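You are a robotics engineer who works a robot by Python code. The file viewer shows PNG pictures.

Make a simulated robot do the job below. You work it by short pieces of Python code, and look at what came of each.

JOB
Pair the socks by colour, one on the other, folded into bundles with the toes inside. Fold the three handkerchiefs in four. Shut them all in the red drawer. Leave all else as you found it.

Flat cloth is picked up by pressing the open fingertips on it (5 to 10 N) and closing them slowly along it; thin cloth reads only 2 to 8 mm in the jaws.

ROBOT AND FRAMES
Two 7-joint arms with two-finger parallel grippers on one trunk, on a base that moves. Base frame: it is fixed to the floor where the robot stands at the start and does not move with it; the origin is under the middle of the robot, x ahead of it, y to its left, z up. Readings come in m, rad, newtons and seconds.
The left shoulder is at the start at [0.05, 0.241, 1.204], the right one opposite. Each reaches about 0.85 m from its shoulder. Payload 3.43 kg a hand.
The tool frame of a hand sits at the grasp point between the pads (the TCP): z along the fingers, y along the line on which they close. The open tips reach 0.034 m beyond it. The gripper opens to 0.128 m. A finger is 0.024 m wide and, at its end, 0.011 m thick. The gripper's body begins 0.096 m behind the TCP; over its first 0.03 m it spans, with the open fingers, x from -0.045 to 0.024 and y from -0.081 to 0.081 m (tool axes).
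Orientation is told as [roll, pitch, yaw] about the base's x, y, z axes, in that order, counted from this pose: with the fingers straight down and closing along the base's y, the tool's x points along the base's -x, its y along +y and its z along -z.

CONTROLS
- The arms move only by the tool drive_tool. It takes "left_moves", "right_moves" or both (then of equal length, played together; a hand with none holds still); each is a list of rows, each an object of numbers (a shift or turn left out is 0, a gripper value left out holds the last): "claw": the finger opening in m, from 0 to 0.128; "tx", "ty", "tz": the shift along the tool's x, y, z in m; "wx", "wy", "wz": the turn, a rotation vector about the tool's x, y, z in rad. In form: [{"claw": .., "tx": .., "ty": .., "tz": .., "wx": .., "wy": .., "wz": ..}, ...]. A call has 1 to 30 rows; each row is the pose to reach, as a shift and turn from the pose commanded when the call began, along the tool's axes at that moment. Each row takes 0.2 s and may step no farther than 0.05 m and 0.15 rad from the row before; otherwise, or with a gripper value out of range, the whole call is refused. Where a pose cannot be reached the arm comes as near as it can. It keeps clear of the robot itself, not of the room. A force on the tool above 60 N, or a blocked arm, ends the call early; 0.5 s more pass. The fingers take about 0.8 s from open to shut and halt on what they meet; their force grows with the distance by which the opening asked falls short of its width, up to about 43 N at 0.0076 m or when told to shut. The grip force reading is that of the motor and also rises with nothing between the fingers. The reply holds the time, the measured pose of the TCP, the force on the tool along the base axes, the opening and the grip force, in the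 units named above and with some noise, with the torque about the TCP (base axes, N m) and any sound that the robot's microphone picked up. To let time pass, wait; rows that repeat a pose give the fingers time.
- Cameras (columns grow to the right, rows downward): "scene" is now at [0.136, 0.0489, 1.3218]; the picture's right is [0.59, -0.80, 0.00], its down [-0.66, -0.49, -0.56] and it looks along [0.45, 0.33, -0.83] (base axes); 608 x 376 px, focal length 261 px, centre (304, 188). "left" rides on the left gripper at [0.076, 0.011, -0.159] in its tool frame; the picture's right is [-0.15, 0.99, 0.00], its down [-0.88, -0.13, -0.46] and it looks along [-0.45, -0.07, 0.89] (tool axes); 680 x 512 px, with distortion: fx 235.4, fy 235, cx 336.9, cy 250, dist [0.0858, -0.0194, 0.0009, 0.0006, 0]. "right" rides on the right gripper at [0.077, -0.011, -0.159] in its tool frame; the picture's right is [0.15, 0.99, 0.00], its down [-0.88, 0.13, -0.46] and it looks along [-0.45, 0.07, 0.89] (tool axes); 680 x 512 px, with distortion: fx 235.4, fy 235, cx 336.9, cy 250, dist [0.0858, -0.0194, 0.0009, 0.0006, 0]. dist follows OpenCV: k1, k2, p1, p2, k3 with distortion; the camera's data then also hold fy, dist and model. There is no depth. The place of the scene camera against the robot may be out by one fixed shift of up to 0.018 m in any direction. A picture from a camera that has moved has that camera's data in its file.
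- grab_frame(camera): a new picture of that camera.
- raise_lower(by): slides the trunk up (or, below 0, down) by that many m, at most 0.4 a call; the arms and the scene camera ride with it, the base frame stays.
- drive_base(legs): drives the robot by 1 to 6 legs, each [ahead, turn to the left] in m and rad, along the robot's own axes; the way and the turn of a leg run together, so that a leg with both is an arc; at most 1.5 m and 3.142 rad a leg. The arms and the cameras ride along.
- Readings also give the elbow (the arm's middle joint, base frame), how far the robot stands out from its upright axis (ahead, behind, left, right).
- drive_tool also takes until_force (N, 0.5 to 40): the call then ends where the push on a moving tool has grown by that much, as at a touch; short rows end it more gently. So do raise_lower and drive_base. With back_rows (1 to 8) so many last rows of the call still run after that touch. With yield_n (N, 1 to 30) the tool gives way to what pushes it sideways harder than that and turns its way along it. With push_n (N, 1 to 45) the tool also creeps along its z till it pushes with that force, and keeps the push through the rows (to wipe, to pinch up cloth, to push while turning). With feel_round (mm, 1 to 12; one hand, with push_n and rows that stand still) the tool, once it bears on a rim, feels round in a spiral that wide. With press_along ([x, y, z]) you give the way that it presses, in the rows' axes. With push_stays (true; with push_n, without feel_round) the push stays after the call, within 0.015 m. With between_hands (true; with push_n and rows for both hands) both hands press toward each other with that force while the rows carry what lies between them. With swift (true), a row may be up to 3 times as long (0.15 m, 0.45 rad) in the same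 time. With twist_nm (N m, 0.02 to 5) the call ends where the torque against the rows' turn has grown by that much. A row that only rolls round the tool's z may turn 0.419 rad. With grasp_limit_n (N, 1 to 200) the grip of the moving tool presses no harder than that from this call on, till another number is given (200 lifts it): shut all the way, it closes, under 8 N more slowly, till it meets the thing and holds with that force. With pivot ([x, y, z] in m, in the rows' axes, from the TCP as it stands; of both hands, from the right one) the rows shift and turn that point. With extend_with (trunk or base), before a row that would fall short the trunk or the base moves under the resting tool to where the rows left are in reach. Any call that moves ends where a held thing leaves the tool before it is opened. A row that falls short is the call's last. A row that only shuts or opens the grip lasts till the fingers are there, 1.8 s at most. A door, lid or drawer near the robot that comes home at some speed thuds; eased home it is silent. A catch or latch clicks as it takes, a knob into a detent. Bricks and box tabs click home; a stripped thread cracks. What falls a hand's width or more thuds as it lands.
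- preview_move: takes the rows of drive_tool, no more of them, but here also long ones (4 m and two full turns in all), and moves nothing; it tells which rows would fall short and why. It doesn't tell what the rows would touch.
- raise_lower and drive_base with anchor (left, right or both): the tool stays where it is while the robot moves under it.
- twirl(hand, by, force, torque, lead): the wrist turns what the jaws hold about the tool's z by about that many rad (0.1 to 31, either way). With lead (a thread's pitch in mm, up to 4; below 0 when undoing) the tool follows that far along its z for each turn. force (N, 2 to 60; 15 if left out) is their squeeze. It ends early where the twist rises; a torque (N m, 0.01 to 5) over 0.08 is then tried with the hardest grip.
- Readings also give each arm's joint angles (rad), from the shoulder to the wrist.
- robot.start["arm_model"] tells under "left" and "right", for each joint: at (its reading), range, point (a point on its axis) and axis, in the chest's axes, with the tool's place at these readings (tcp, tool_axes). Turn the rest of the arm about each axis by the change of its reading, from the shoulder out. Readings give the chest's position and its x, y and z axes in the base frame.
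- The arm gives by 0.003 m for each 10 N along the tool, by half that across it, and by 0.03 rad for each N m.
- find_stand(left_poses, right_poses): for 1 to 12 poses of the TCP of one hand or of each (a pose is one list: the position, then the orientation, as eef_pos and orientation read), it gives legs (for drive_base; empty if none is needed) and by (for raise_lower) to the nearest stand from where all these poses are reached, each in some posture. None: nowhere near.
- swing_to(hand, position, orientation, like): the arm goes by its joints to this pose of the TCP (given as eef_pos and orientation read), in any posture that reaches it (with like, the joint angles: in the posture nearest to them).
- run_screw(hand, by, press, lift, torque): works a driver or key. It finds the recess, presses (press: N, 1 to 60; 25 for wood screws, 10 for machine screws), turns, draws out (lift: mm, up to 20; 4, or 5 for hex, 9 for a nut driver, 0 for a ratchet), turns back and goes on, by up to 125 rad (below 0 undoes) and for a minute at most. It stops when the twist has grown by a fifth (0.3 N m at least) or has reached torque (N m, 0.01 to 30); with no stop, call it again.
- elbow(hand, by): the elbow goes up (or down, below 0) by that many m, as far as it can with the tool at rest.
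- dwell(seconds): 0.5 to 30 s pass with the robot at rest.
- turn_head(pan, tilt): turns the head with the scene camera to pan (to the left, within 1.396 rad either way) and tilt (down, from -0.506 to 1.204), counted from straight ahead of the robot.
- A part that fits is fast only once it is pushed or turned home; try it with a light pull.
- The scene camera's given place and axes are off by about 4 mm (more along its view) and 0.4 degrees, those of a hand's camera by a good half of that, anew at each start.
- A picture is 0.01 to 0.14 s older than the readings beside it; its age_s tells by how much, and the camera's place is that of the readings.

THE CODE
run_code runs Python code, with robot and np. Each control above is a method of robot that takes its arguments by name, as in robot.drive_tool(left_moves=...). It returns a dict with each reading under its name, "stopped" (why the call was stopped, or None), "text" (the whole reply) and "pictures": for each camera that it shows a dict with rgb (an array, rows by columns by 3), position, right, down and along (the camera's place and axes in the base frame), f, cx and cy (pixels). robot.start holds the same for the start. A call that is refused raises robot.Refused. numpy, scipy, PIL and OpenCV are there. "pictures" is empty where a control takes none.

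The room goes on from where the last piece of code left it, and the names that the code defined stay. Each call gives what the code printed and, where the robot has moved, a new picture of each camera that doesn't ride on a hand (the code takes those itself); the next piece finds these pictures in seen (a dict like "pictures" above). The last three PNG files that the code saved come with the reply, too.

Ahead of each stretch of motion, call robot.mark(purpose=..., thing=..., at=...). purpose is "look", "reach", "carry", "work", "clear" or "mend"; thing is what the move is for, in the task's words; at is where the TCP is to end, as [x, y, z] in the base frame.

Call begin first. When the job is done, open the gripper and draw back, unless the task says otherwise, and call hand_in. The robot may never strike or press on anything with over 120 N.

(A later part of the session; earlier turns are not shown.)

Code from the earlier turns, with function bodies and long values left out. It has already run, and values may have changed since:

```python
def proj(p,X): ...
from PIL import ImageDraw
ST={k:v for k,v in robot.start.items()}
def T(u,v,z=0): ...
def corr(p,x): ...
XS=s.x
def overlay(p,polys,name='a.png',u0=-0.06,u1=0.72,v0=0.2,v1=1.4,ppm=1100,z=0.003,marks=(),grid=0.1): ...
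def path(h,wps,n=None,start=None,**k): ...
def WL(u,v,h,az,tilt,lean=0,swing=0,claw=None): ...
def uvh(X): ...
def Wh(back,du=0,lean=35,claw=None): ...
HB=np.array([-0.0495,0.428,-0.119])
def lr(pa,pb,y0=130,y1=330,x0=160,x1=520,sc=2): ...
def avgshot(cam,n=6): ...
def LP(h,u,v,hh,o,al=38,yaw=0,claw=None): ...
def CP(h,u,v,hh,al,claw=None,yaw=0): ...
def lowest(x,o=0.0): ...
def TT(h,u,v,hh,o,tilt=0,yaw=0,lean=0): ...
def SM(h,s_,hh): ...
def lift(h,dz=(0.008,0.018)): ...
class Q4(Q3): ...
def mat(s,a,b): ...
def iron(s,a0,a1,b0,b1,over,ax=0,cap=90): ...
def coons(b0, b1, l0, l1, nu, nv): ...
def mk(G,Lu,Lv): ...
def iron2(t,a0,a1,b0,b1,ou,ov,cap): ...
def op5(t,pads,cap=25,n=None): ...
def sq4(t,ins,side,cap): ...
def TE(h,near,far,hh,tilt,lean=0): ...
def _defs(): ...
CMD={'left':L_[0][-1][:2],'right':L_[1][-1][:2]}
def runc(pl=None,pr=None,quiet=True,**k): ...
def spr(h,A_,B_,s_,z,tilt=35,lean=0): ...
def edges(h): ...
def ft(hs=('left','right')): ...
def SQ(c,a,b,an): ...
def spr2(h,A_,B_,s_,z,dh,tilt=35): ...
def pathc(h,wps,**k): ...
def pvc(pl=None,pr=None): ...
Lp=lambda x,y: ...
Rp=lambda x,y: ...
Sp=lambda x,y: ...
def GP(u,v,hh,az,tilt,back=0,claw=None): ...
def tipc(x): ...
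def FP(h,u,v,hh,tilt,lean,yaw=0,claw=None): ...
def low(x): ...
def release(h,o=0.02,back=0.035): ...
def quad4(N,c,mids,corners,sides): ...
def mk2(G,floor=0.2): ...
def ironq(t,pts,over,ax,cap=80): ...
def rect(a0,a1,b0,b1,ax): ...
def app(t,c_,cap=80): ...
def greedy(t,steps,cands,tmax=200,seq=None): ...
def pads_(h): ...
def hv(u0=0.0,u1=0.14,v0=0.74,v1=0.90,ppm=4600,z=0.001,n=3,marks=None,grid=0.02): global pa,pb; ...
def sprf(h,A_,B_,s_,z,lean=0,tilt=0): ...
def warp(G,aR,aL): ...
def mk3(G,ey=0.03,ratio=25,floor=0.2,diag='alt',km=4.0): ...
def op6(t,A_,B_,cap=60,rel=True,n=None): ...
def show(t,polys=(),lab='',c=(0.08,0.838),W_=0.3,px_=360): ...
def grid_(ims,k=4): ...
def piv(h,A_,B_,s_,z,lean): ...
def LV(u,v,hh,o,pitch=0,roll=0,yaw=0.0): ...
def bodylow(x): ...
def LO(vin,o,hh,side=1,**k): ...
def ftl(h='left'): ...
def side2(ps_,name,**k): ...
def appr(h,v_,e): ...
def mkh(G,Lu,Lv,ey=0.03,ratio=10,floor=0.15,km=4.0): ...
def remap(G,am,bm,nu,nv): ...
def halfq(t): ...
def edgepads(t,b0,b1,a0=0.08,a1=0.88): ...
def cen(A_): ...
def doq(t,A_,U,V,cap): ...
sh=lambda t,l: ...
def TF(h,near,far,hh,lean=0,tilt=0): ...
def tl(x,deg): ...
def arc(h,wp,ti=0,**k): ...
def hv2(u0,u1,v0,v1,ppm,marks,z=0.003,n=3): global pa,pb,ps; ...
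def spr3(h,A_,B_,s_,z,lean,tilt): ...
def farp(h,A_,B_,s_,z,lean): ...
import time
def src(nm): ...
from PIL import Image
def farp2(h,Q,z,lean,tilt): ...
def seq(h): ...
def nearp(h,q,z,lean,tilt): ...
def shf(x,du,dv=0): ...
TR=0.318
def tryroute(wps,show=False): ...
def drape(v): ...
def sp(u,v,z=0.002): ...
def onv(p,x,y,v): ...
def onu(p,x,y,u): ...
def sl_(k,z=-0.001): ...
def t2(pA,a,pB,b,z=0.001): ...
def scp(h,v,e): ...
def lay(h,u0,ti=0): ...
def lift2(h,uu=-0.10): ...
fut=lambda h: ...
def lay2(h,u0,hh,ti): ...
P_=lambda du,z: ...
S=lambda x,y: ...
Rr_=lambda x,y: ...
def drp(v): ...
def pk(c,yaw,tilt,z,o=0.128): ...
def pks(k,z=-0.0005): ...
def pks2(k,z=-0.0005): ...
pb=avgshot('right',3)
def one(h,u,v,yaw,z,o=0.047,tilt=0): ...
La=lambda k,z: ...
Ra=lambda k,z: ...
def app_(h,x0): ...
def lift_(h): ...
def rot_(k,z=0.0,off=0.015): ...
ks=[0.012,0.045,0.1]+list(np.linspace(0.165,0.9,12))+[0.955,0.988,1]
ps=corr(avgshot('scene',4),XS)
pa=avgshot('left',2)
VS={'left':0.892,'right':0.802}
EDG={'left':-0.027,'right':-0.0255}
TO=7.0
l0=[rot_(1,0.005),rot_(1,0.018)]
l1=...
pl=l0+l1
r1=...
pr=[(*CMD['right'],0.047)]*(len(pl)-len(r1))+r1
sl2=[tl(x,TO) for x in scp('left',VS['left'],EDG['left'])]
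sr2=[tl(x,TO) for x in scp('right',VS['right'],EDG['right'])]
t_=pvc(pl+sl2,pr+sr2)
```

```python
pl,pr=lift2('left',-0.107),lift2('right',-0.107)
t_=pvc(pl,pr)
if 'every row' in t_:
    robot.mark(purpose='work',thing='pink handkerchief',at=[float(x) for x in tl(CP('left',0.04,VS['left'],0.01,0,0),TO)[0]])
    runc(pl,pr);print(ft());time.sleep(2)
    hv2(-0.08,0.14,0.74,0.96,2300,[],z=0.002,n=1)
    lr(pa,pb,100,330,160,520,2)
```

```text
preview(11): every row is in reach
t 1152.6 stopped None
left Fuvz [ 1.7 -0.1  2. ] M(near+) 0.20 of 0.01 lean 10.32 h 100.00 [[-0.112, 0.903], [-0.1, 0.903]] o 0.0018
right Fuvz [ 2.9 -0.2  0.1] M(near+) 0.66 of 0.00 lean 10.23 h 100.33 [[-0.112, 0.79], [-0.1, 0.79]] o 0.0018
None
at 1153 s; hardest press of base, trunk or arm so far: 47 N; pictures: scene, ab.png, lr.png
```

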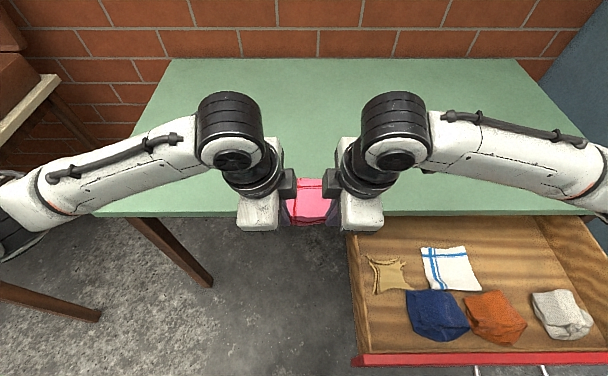

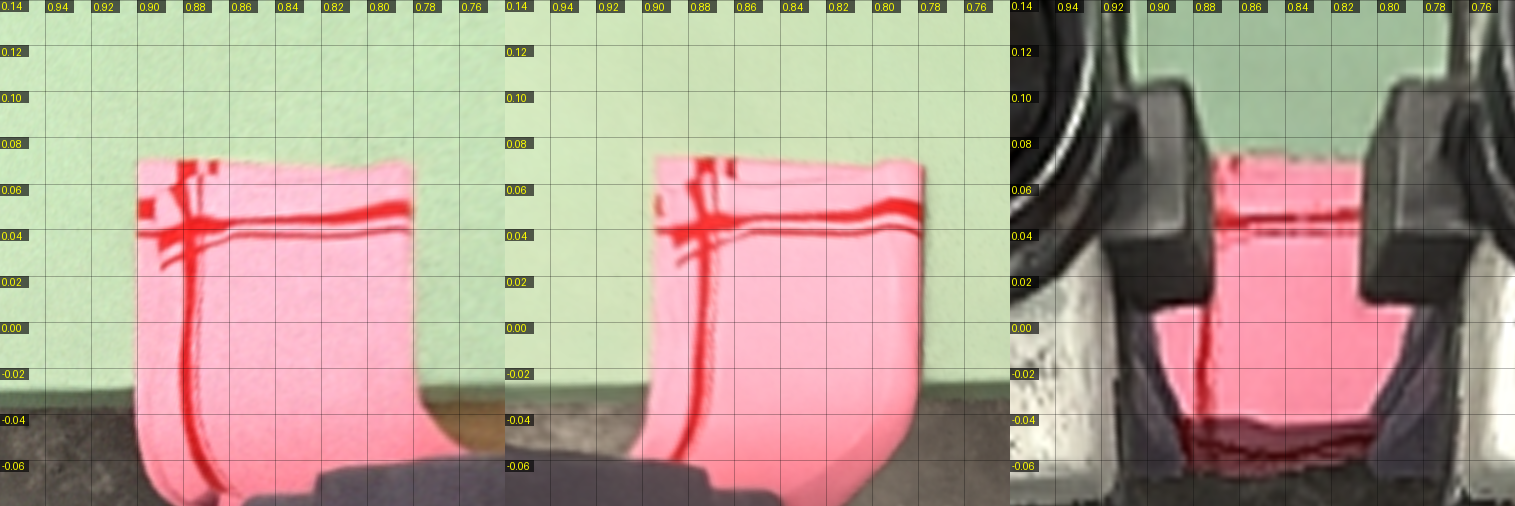

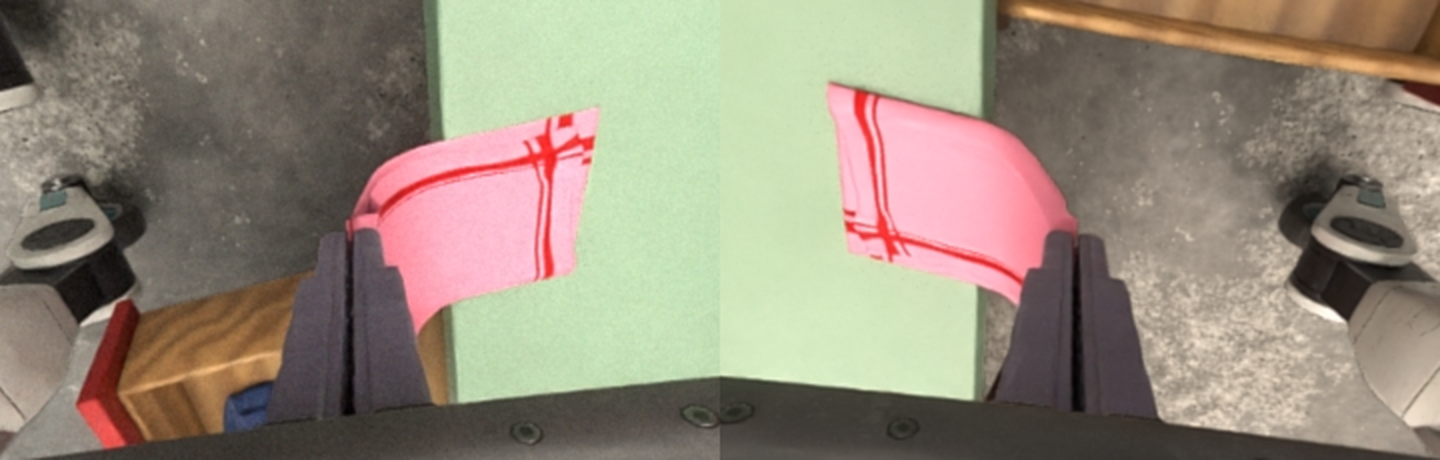

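```python
TG={'left':(0.035,0.886),'right':(0.035,0.794)}
wp=[(-0.065,0.11,11,0.1),(-0.022,0.093,9,0.4),(0.011,0.06,5,0.7),(0.029,0.034,2,0.9),(0.035,0.021,0,1)]
pl,pr=arc('left',wp,TO,n=14),arc('right',wp,TO,n=14)
t_=pvc(pl,pr)
if 'every row' in t_:
    runc(pl,pr);print(ft());time.sleep(1.5)
    hv2(-0.08,0.12,0.74,0.96,2300,[],z=0.002,n=1)
    lr(pa,pb,130,330,160,520,2)
```

```text
preview(14): every row is in reach
t 1156.4 stopped None
left Fuvz [-0.3 -0.5  1.2] M(near+) -0.23 of 0.01 lean 0.18 h 19.09 [[0.029, 0.897], [0.042, 0.897]] o 0.0018
right Fuvz [ 2.  -1.1  0.6] M(near+) 0.39 of 0.00 lean 0.00 h 19.21 [[0.029, 0.782], [0.042, 0.782]] o 0.0018
None
at 1157 s; hardest press of base, trunk or arm so far: 47 N; pictures: scene, ab.png, lr.png
```

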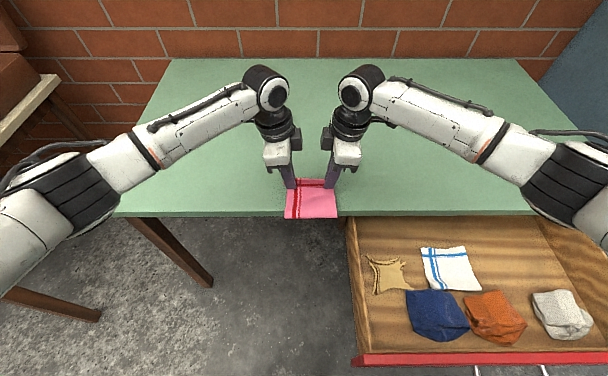

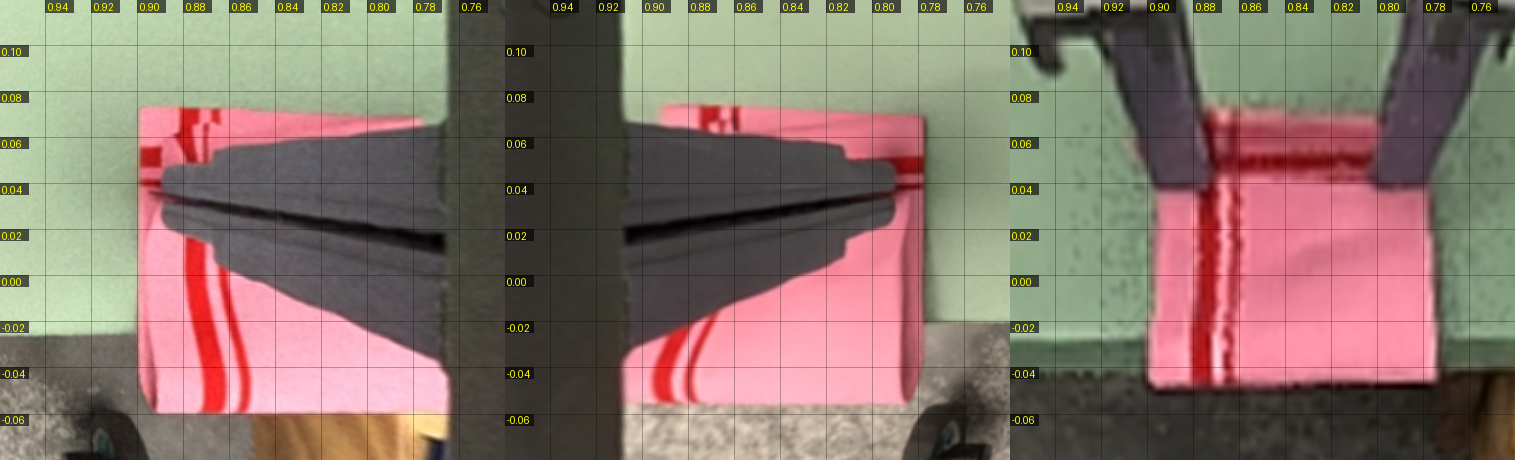

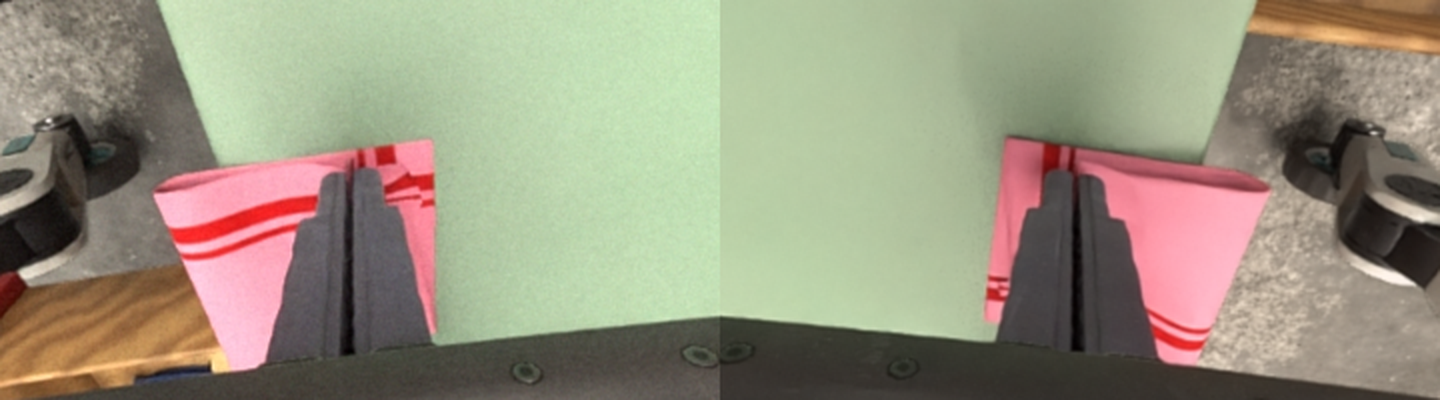

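```python
TG={'left':(0.040,0.886),'right':(0.037,0.793)}
pl,pr=lay2('left',0.035,0.009,TO),lay2('right',0.035,0.011,TO)
t_=pvc(pl,pr)
if 'every row' in t_:
    runc(pl,pr);print(ft());time.sleep(1)
    hv2(-0.08,0.12,0.74,0.96,2300,[],z=0.004,n=1)
    lr(pa,pb,130,330,160,520,2)
```

```text
preview(7): every row is in reach
t 1158.5 stopped None
left Fuvz [ 0.6 -0.   0.1] M(near+) -0.12 of 0.00 lean 0.17 h 34.79 [[0.034, 0.898], [0.081, 0.898]] o 0.0356
right Fuvz [2.8 0.6 1.4] M(near+) 0.62 of 0.03 lean 0.00 h 34.51 [[0.03, 0.781], [0.077, 0.78]] o 0.0356
None
at 1160 s; hardest press of base, trunk or arm so far: 47 N; pictures: scene, ab.png, lr.png
```

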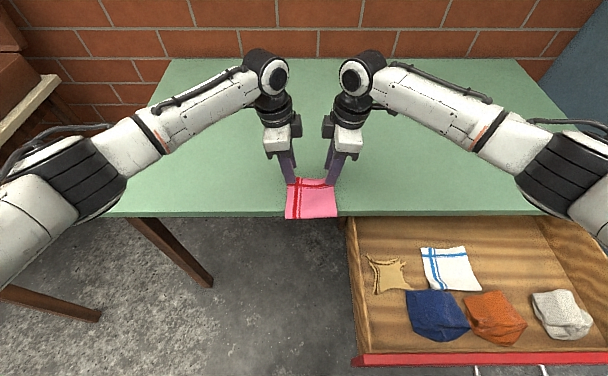

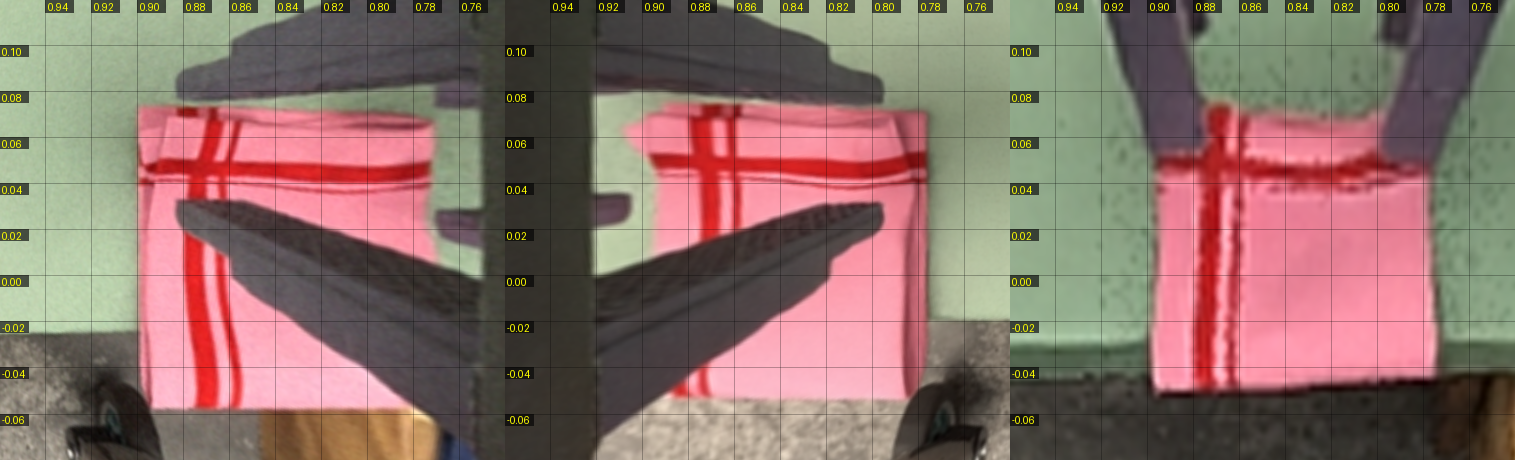

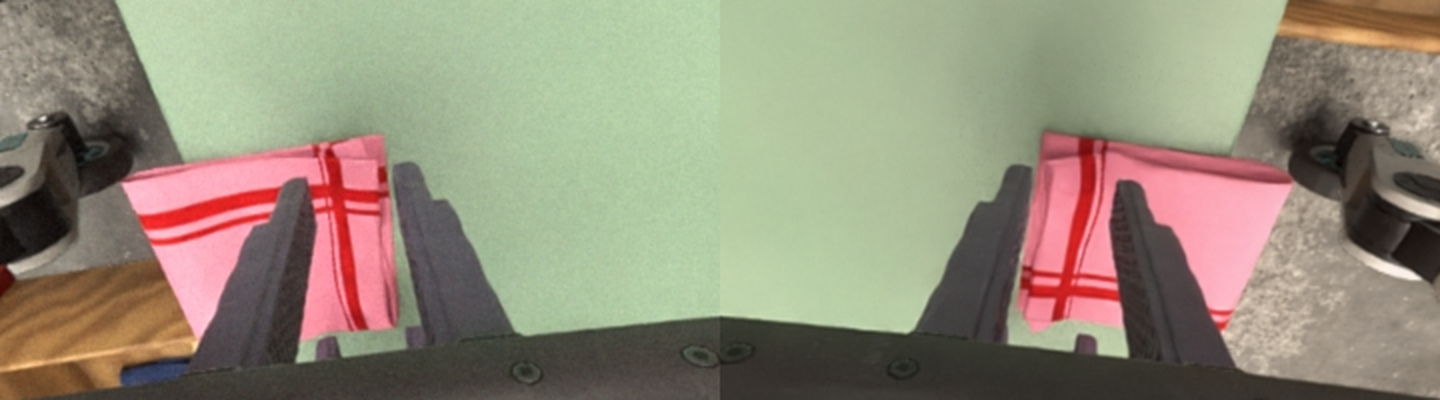

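```python
h='right';e=-0.026;vv=0.838
l1=path('left',[tl(TT('left',0.05,0.95,0.05,0.04,0,0,3),4),TT('left',-0.02,1.13,0.06,0.047,0,0,18)],start=CMD['left'],claw0=0.036,n=12)
r1=path(h,[tl(TT(h,0.0,0.815,0.05,0.047,0,0,16),4),LP(h,-0.075,vv,0.03,0.047,38),LP(h,e-0.051,vv,0.002,0.047,45)],start=CMD[h],claw0=0.036,n=12)
pr=r1+scp(h,vv,e);pl=l1+[l1[-1]]*(len(pr)-len(l1))
print([round(uvh(a[0])[1]-uvh(b[0])[1],3) for a,b in zip(pl,pr)][:8])
t_=pvc(pl,pr)
if 'every row' in t_:
    robot.mark(purpose='reach',thing='pink handkerchief',at=[float(x) for x in pr[-1][0]])
    runc(pl,pr);print(ft())
    pb=avgshot('right',2);Image.fromarray(pb['rgb'][110:350,160:520]).resize((1080,720),Image.LANCZOS).save('r.png')
```

```text
[np.float64(0.105), np.float64(0.119), np.float64(0.137), np.float64(0.156), np.float64(0.174), np.float64(0.191), np.float64(0.209), np.float64(0.227)]
preview(23): every row is in reach
t 1165.1 stopped None
left Fuvz [ 1.4 -0.1  1.8] M(near+) -0.00 of 0.05 lean 18.48 h 68.58 [[-0.047, 1.141], [0.008, 1.141]] o 0.0468
right Fuvz [3.1 0.  3.6] M(near+) 0.92 of 0.02 lean 57.18 h 4.90 [[-0.032, 0.826], [-0.022, 0.825]] o 0.0025
None
at 1165 s; hardest press of base, trunk or arm so far: 47 N; pictures: scene, r.png
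```

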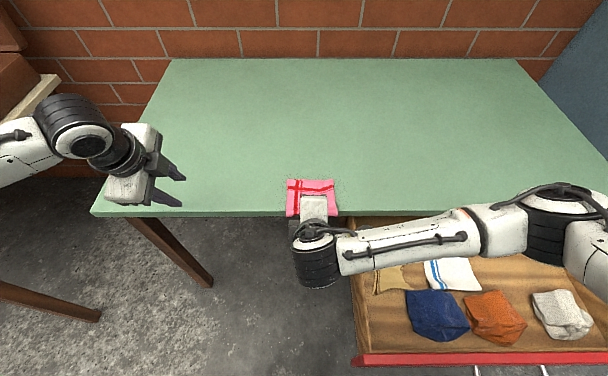

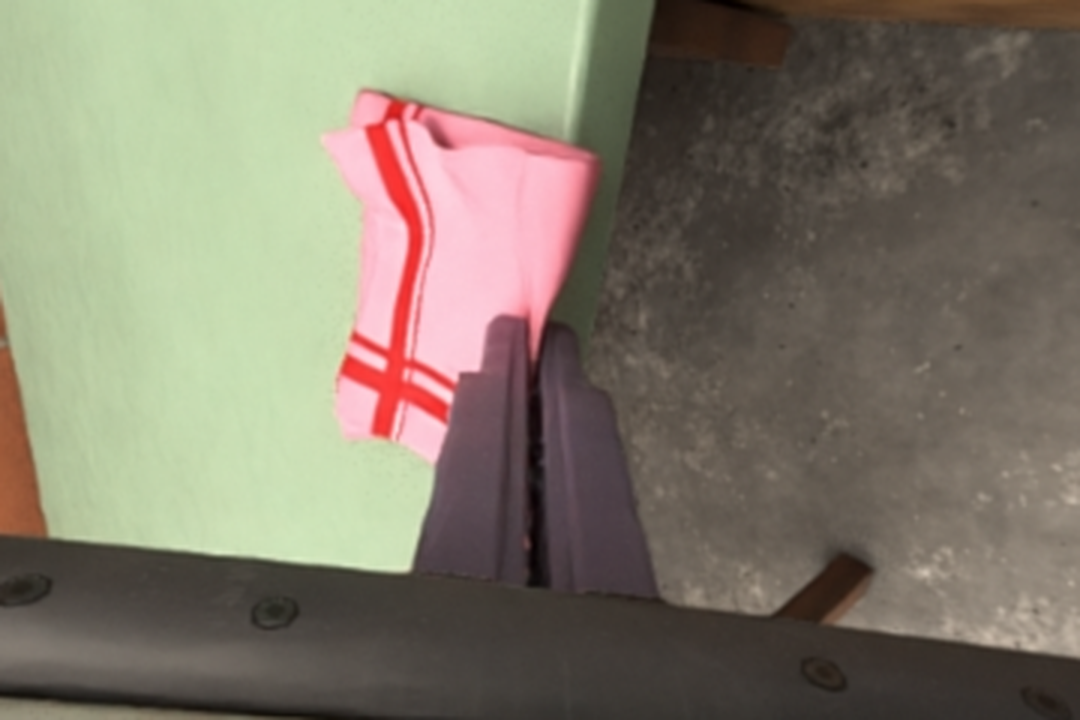

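```python
h='right';v=0.303
pr=path(h,[CP(h,-0.034,vv,0.04,44,0),CP(h,-0.052,vv-0.005,0.09,41,0),CP(h,-0.08,0.78,0.102,36,0),CP(h,-0.09,0.56,0.07,28,0),CP(h,-0.088,v,0.03,30,0)],start=CMD[h],claw0=0,v=0.16)
t_=pvc(None,pr[-24:][::2]+drp(v)+[CP(h,-0.135,v,-0.161,21,0)]) if False else pvc(None,(pr[::2]+[pr[-1]]+drp(v)+[CP(h,-0.135,v,-0.161,21,0)]))
if 'every row' in t_:
    robot.mark(purpose='carry',thing='pink handkerchief',at=[float(x) for x in CP(h,-0.135,v,-0.16,21,0)[0]])
    runc(None,pr)
    print(ft());time.sleep(1)
    pb=avgshot('right',2);Image.fromarray(pb['rgb'][100:350,160:520]).resize((1080,750),Image.LANCZOS).save('r.png')
    ps=corr(avgshot('scene',4),XS);Image.fromarray(ps['rgb'][170:340,368:608]).resize((1200,850),Image.LANCZOS).save('s.png')
```

```text
preview(19): every row is in reach
t 1169.9 stopped None
left Fuvz [1.  0.4 1.9] M(near+) -0.02 of 0.05 lean 18.48 h 68.48 [[-0.047, 1.141], [0.008, 1.142]] o 0.0468
right Fuvz [ 3.  -1.1  2.8] M(near+) 0.90 of 0.02 lean 33.13 h 29.86 [[-0.093, 0.29], [-0.081, 0.29]] o 0.0025
None
at 1170 s; hardest press of base, trunk or arm so far: 47 N; pictures: scene, r.png, s.png
```

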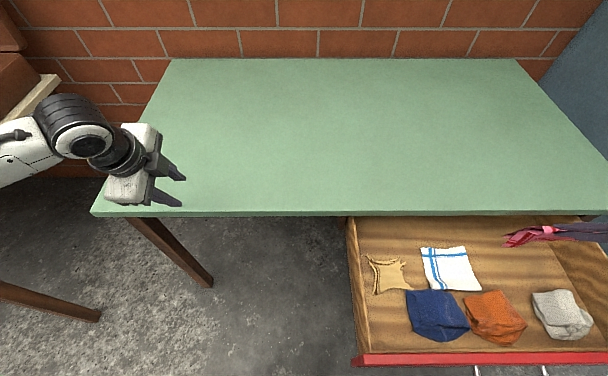

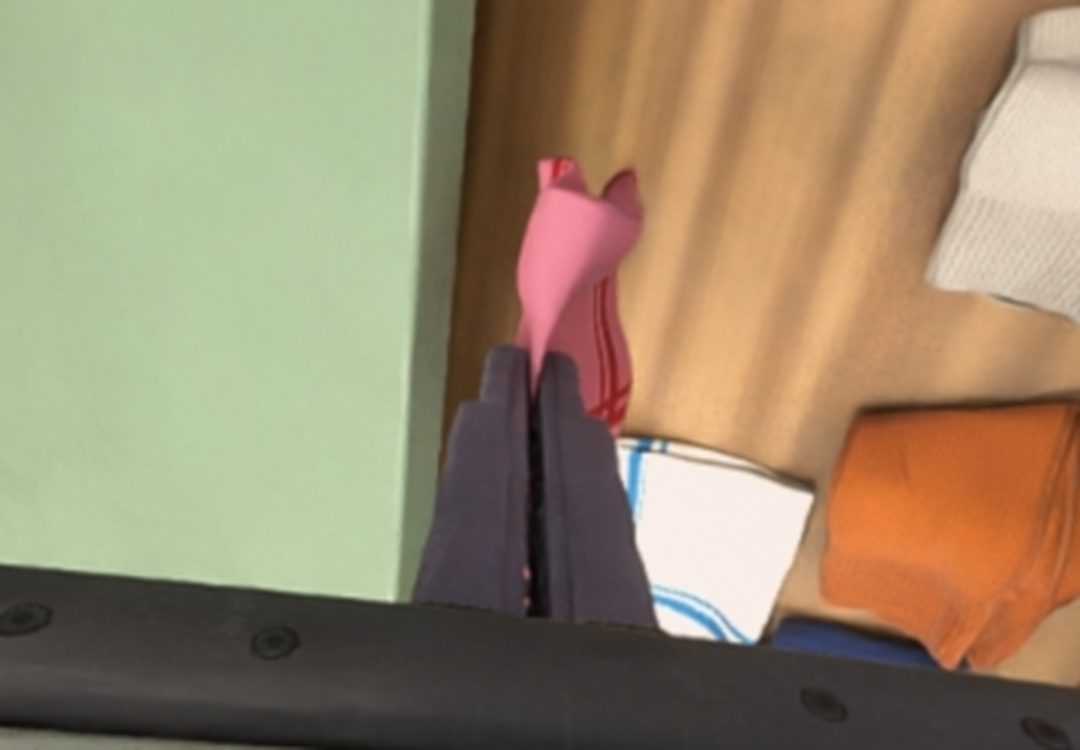

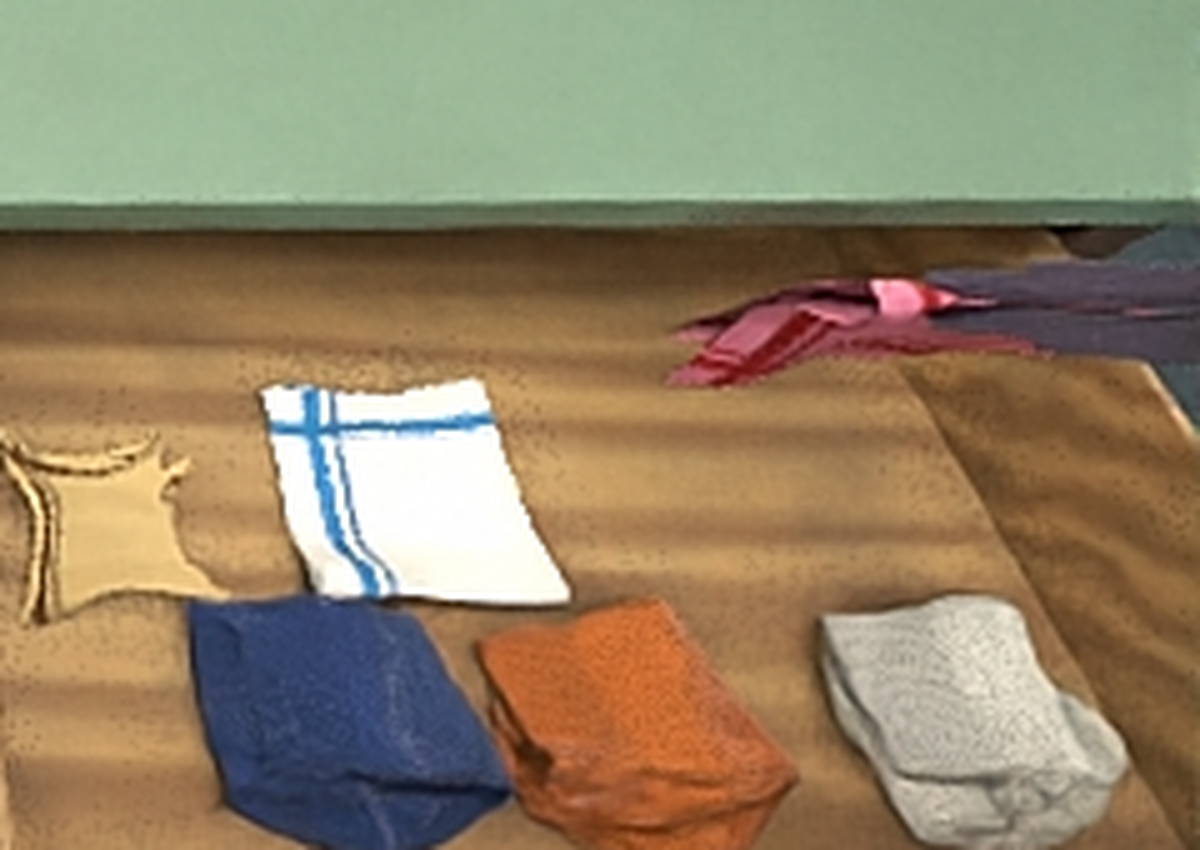

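```python
def drp(v): return [CP(h,-0.074,v,0.0,38,0),CP(h,-0.052,v,-0.036,45,0),CP(h,-0.031,v,-0.058,45,0),CP(h,-0.057,v,-0.077,42,0),CP(h,-0.087,v,-0.102,35,0),CP(h,-0.112,v,-0.132,28,0)]
pr=path(h,drp(v)[:3],start=CMD[h],claw0=0,n=8)
pr+=path(h,drp(v)[3:],start=pr[-1][:2],claw0=0,n=10)
t_=pvc(None,pr)
if 'every row' in t_:
    runc(None,pr)
    print(ft())
    pb=avgshot('right',2);Image.fromarray(pb['rgb'][100:350,160:520]).resize((1080,750),Image.LANCZOS).save('r.png')
    ps=corr(avgshot('scene',4),XS);Image.fromarray(ps['rgb'][170:340,368:608]).resize((1200,850),Image.LANCZOS).save('s.png')
```

```text
preview(18): every row is in reach
t 1177.9 stopped None
left Fuvz [ 0.4 -0.4  1.6] M(near+) 0.09 of 0.04 lean 18.48 h 68.48 [[-0.047, 1.142], [0.008, 1.142]] o 0.0468
right Fuvz [2.  0.6 3.4] M(near+) 0.75 of 0.02 lean 30.52 h -131.61 [[-0.117, 0.29], [-0.105, 0.29]] o 0.0025
None
at 1179 s; hardest press of base, trunk or arm so far: 47 N; pictures: scene, r.png, s.png
```

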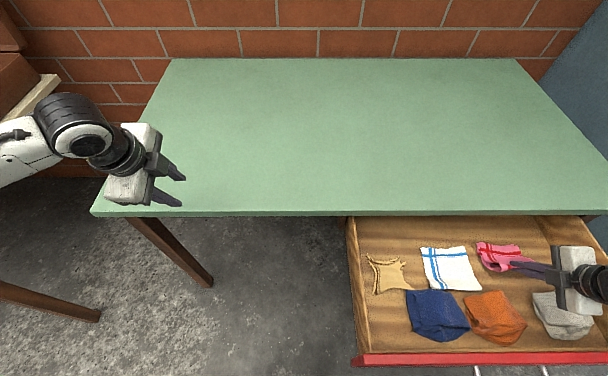

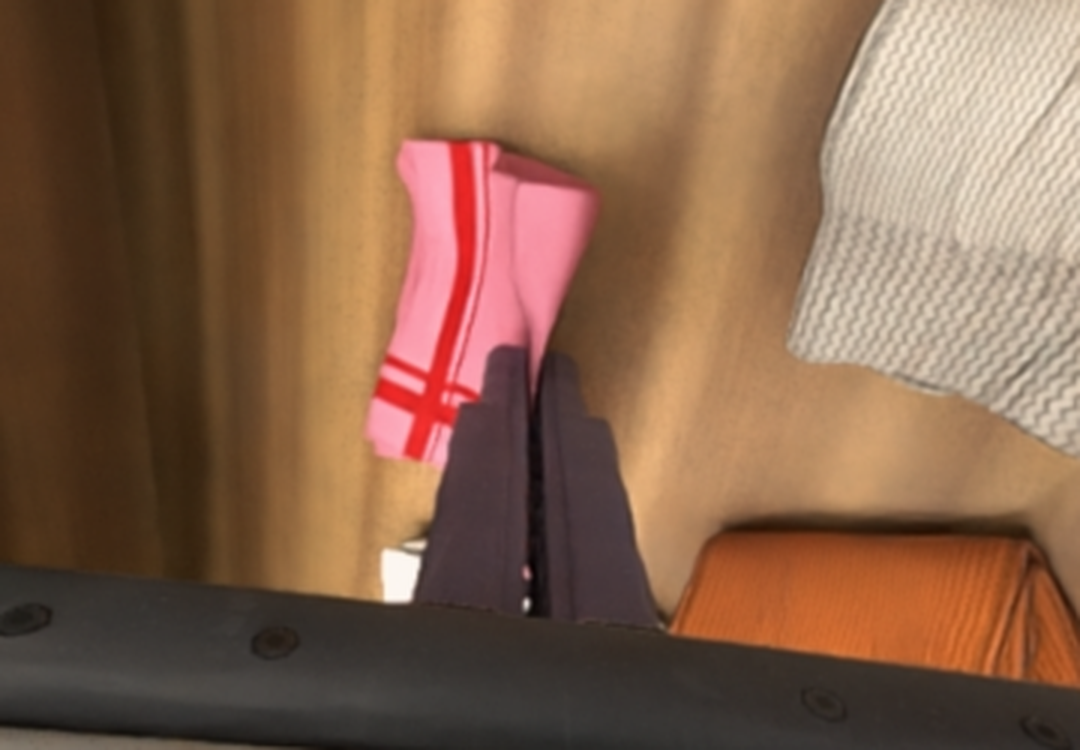

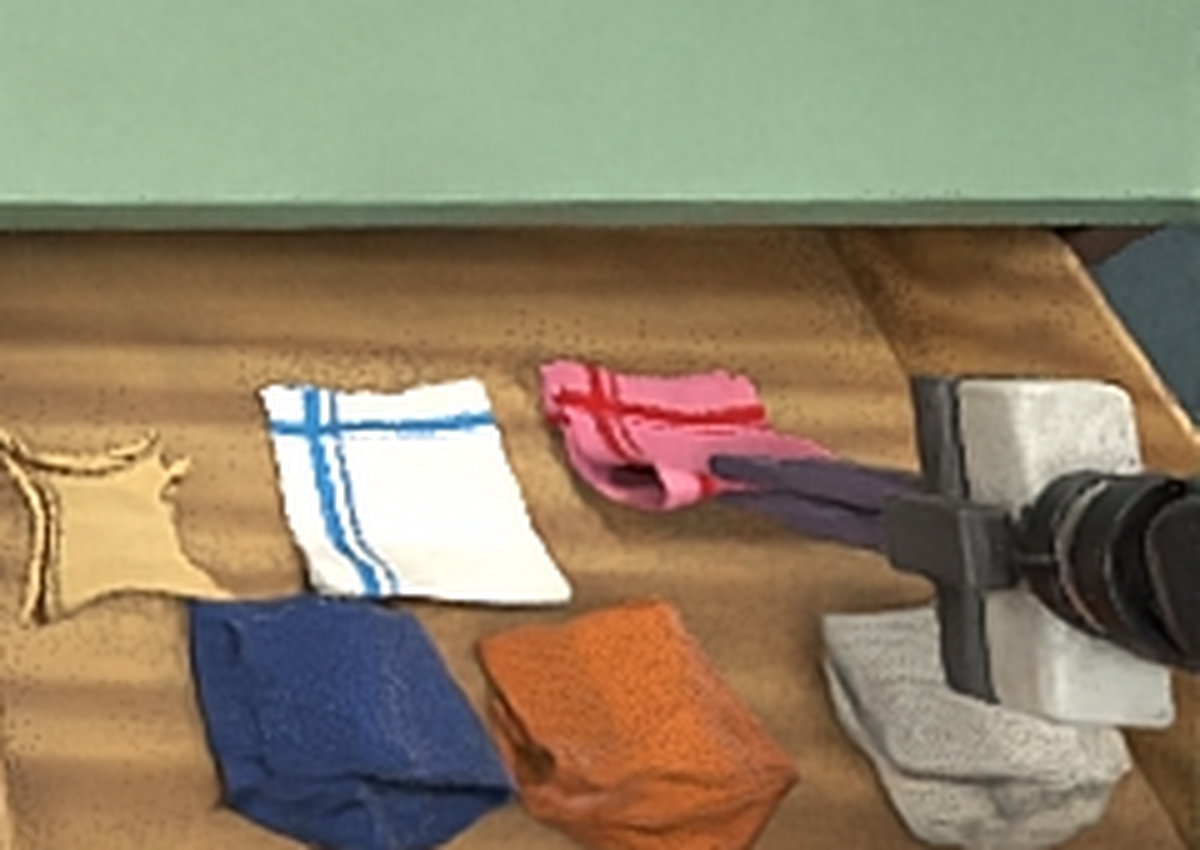

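```python
pr=[CP(h,-0.117,v,-0.138,27,0),CP(h,-0.125,v,-0.148,25,0),CP(h,-0.132,v,-0.156,23,0),CP(h,-0.136,v,-0.161,21,0),LP(h,-0.146,v,-0.163,0.013,19),LP(h,-0.161,v,-0.163,0.027,16),LP(h,-0.171,v,-0.163,0.031,14)]
t_=pvc(None,pr)
runc(None,pr)
print(ft())
pb=avgshot('right',2);Image.fromarray(pb['rgb'][100:350,160:520]).resize((1080,750),Image.LANCZOS).save('r.png')
```

```text
preview(7): every row is in reach
t 1186.7 stopped None
left Fuvz [0.4 0.4 1.5] M(near+) 0.07 of 0.04 lean 18.42 h 68.37 [[-0.047, 1.141], [0.008, 1.141]] o 0.0468
right Fuvz [3.8 0.1 2.3] M(near+) 0.80 of 0.05 lean 14.27 h -159.39 [[-0.176, 0.291], [-0.135, 0.291]] o 0.0313
None
at 1187 s; hardest press of base, trunk or arm so far: 47 N; pictures: scene, r.png
```

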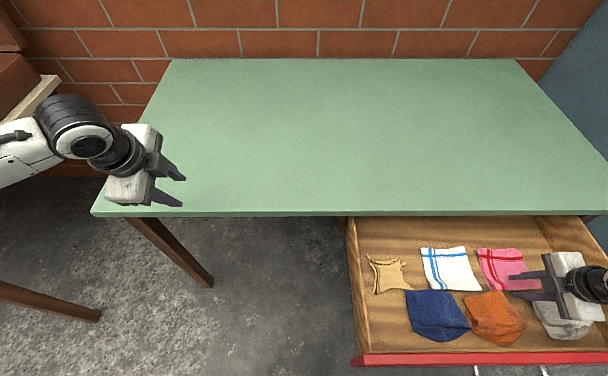

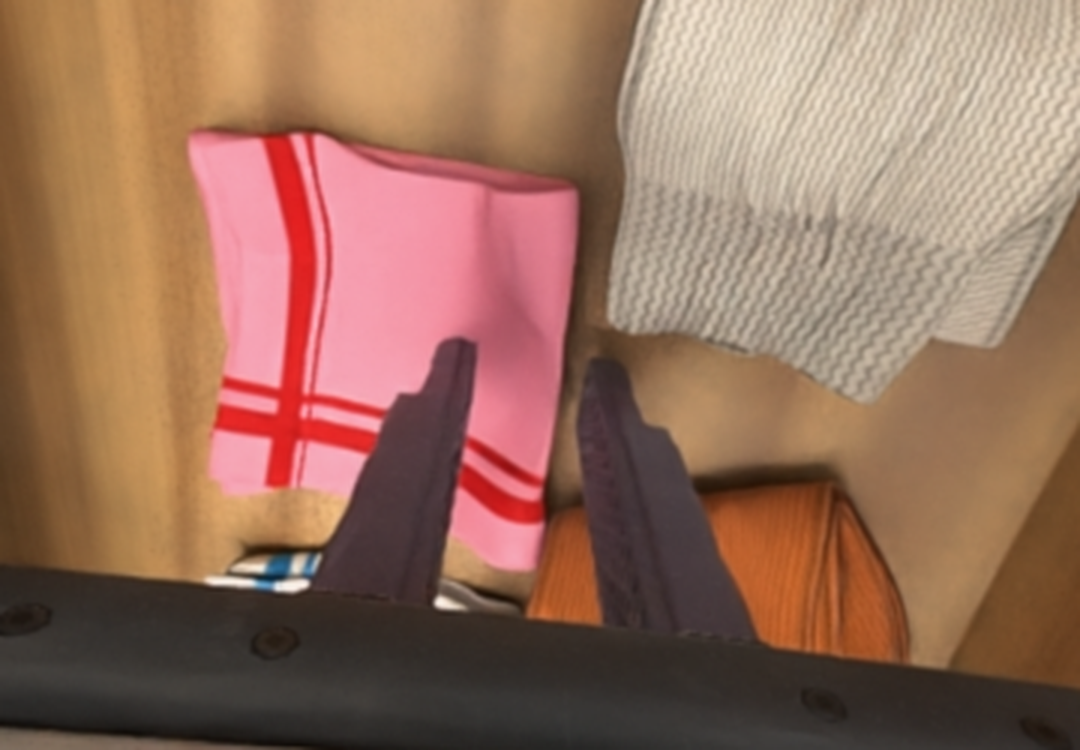

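```python
pr=path(h,[LP(h,-0.178,v,-0.115,0.034,14),TT(h,-0.20,0.33,0.0,0.04,3,0,12)],start=CMD[h],claw0=0.031)
t_=pvc(None,pr)
if 'every row' in t_:
    robot.mark(purpose='clear',thing='pink handkerchief',at=[float(x) for x in pr[-1][0]])
    runc(None,pr)
ps=corr(avgshot('scene',8),XS);pb=avgshot('right',4)
overlay(ps,[],'dr.png',-0.31,-0.01,0.12,0.72,2400,-0.165,grid=0.02)
Image.fromarray(pb['rgb'][0:340,100:600]).resize((1500,1020),Image.LANCZOS).save('r.png')
```

```text
preview(6): every row is in reach
t 1190.6 stopped None
at 1192 s; hardest press of base, trunk or arm so far: 47 N; pictures: scene, dr.png, r.png
```

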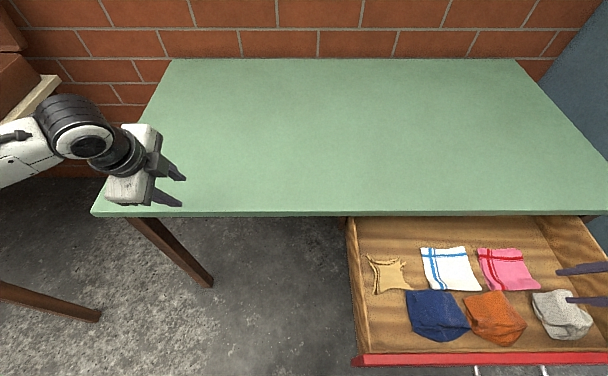

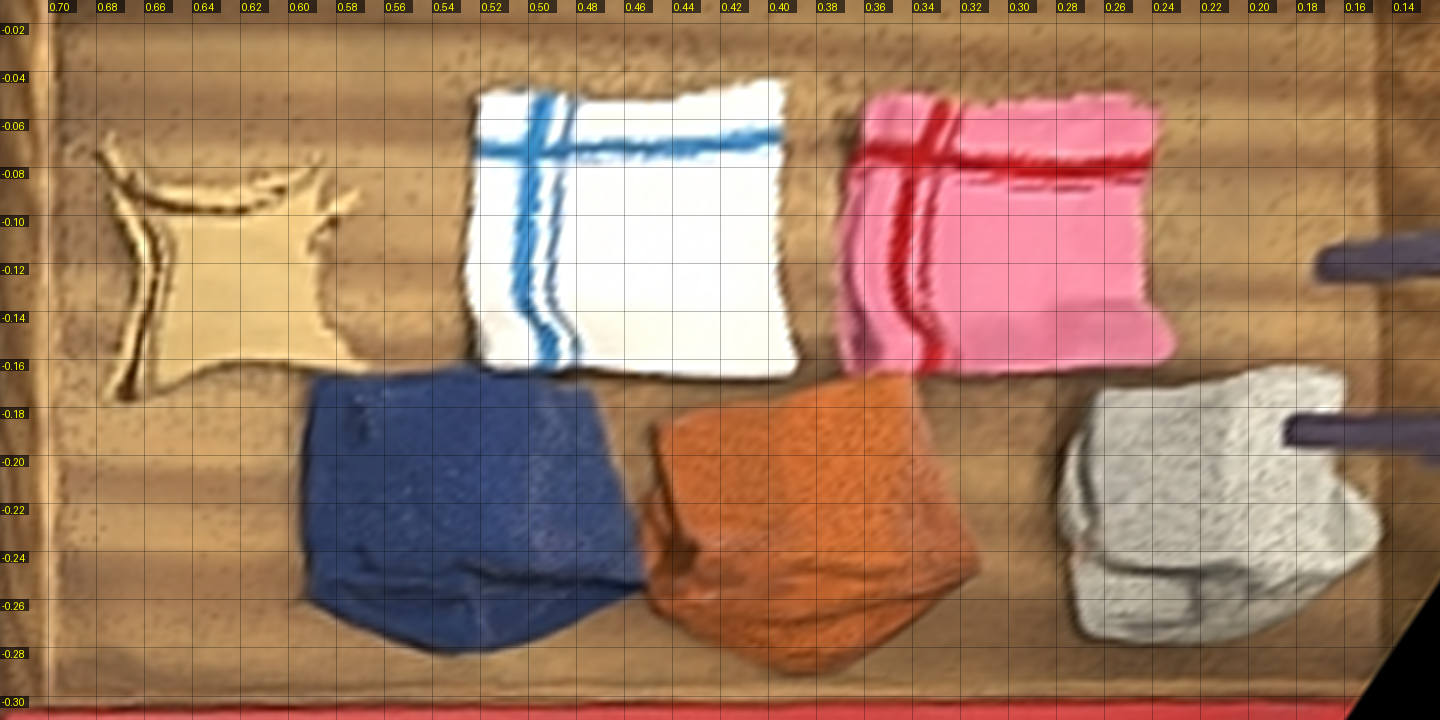

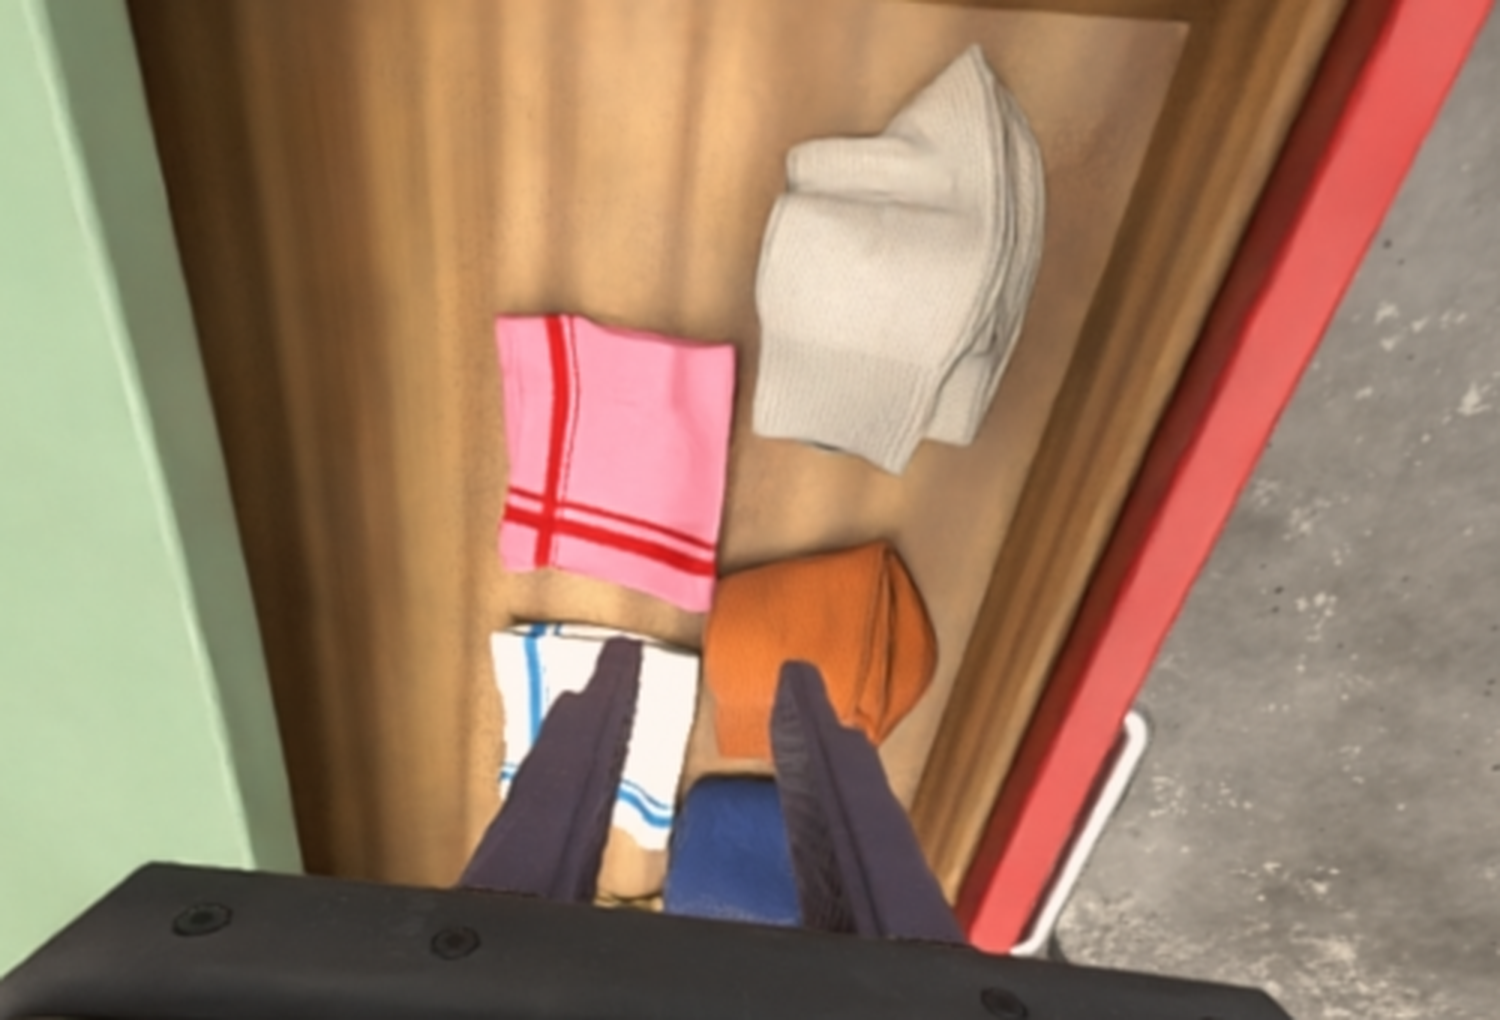

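```python
h='right'
pr=path(h,[WL(-0.31,0.385,0.0,90,10,20,claw=0.04),WL(-0.398,0.42,-0.035,90.5,7,29,claw=0.04),Wh(0.05,-TR,35,0.04)],start=CMD[h],claw0=0.04)
for b in pr: print(np.round(uvh(b[0]+b[1][:,2]*0.034),3),round(low(b),3),end=' | ')
t_=pvc(None,pr+[Wh(-0.002,-t,35,0) for t in(TR,0.27,0.22,0.17,0.12,0.07,0.03,0.0,-0.005)]+[Wh(0.06,0,35,0.04)])
```

```text
[-0.208  0.335  0.006] -0.001 | [-0.232  0.351  0.006] -0.003 | [-0.264  0.37   0.005] -0.006 | [-0.296  0.387  0.003] -0.009 | [-0.33   0.403 -0.001] -0.014 | [-0.371  0.419 -0.012] -0.027 | [-0.397  0.429 -0.029] -0.044 | [-0.397  0.428 -0.052] -0.069 | [-0.391  0.426 -0.08 ] -0.097 | [-0.388  0.425 -0.09 ] -0.107 | preview(20): right hand would fall short: row 20 (row 20: joint 3, 5 at its end (1 is at the shoulder); short by 0.012 m and 0.017 rad; another posture of the arm reaches the last pose; with extend_with the robot looks for a place from which the rows are in reach)
at 1192 s; hardest press of base, trunk or arm so far: 47 N; pictures: scene
```

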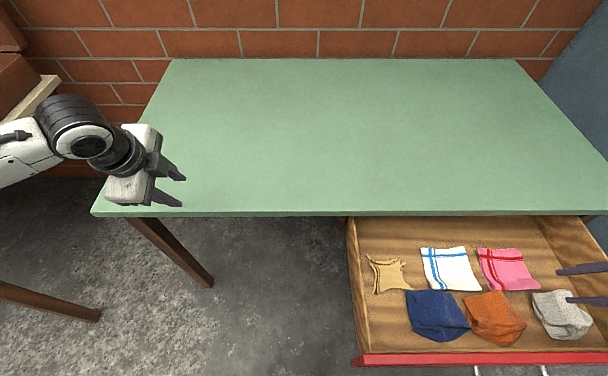

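```python
push=[Wh(-0.002,-t,35,0) for t in(TR,0.27,0.22,0.17,0.12,0.07,0.03,0.0)]
for nm,ret in (('a',[Wh(0.03,0,35,0.04)]),('b',[Wh(0.025,0,33,0.04),WL(-0.10,0.42,-0.08,90,5,22,claw=0.04),WL(-0.13,0.40,0.0,90,8,12,claw=0.06)]),('c',[Wh(0.025,0,35,0.04),WL(-0.11,0.40,-0.09,80,8,30,claw=0.04),WL(-0.17,0.37,-0.02,70,10,20,claw=0.06)])):
    print(nm,end=' ');pvc(None,pr+push+ret)
```

```text
a preview(19): every row is in reach
b preview(21): right hand would fall short: row 19, 20, 21 (row 19: joint 3, 5 at its end (1 is at the shoulder); short by 0.006 m and 0.017 rad; another posture of the arm reaches the last pose; with extend_with the robot looks for a place from which the rows are in reach)
c preview(21): right hand would fall short: row 20, 21 (row 20: joint 3, 5 at its end (1 is at the shoulder); short by 0.02 m and 0.07 rad; another posture of the arm reaches the last pose; with extend_with the robot looks for a place from which the rows are in reach)
at 1192 s; hardest press of base, trunk or arm so far: 47 N; pictures: scene
```

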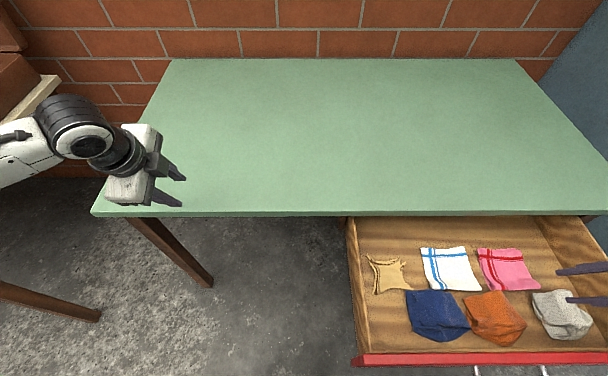

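```python
ret=[Wh(0.012,0,35,0.036),Wh(0.028,-0.01,35,0.04),Wh(0.035,-0.06,35,0.05),Wh(0.04,-0.15,35,0.08)]
t_=pvc(None,pr+push+ret)
if 'every row' in t_:
    robot.mark(purpose='reach',thing='red drawer handle',at=[float(x) for x in push[0][0]])
    runc(None,pr);print(ft(),ST['right_joint angles'])
    pb=avgshot('right',3)
    im=Image.fromarray(pb['rgb'].astype(np.uint8)).resize((1020,768),Image.LANCZOS);d=ImageDraw.Draw(im)
    for P0 in [T(HB[0]-TR,0.358,HB[2]),T(HB[0]-TR,0.428,HB[2]),T(HB[0]-TR,0.497,HB[2])]:
        x,y=np.ravel(proj(pb,P0))[:2]*1.5;d.ellipse([x-4,y-4,x+4,y+4],outline=(0,255,0))
    im.save('r.png')
```

```text
preview(22): every row is in reach
t 1195.8 stopped None
left Fuvz [ 0.5 -0.9  1. ] M(near+) 0.01 of 0.03 lean 18.48 h 68.48 [[-0.047, 1.142], [0.008, 1.142]] o 0.0468
right Fuvz [3.3 0.7 4.8] M(near+) 1.21 of 0.10 lean 40.31 h -89.88 [[-0.408, 0.413], [-0.366, 0.413]] o 0.0392
None [-0.307, 1.508, -1.574, 2.021, 1.923, 1.018, -2.19]
at 1196 s; hardest press of base, trunk or arm so far: 47 N; pictures: scene, r.png
```

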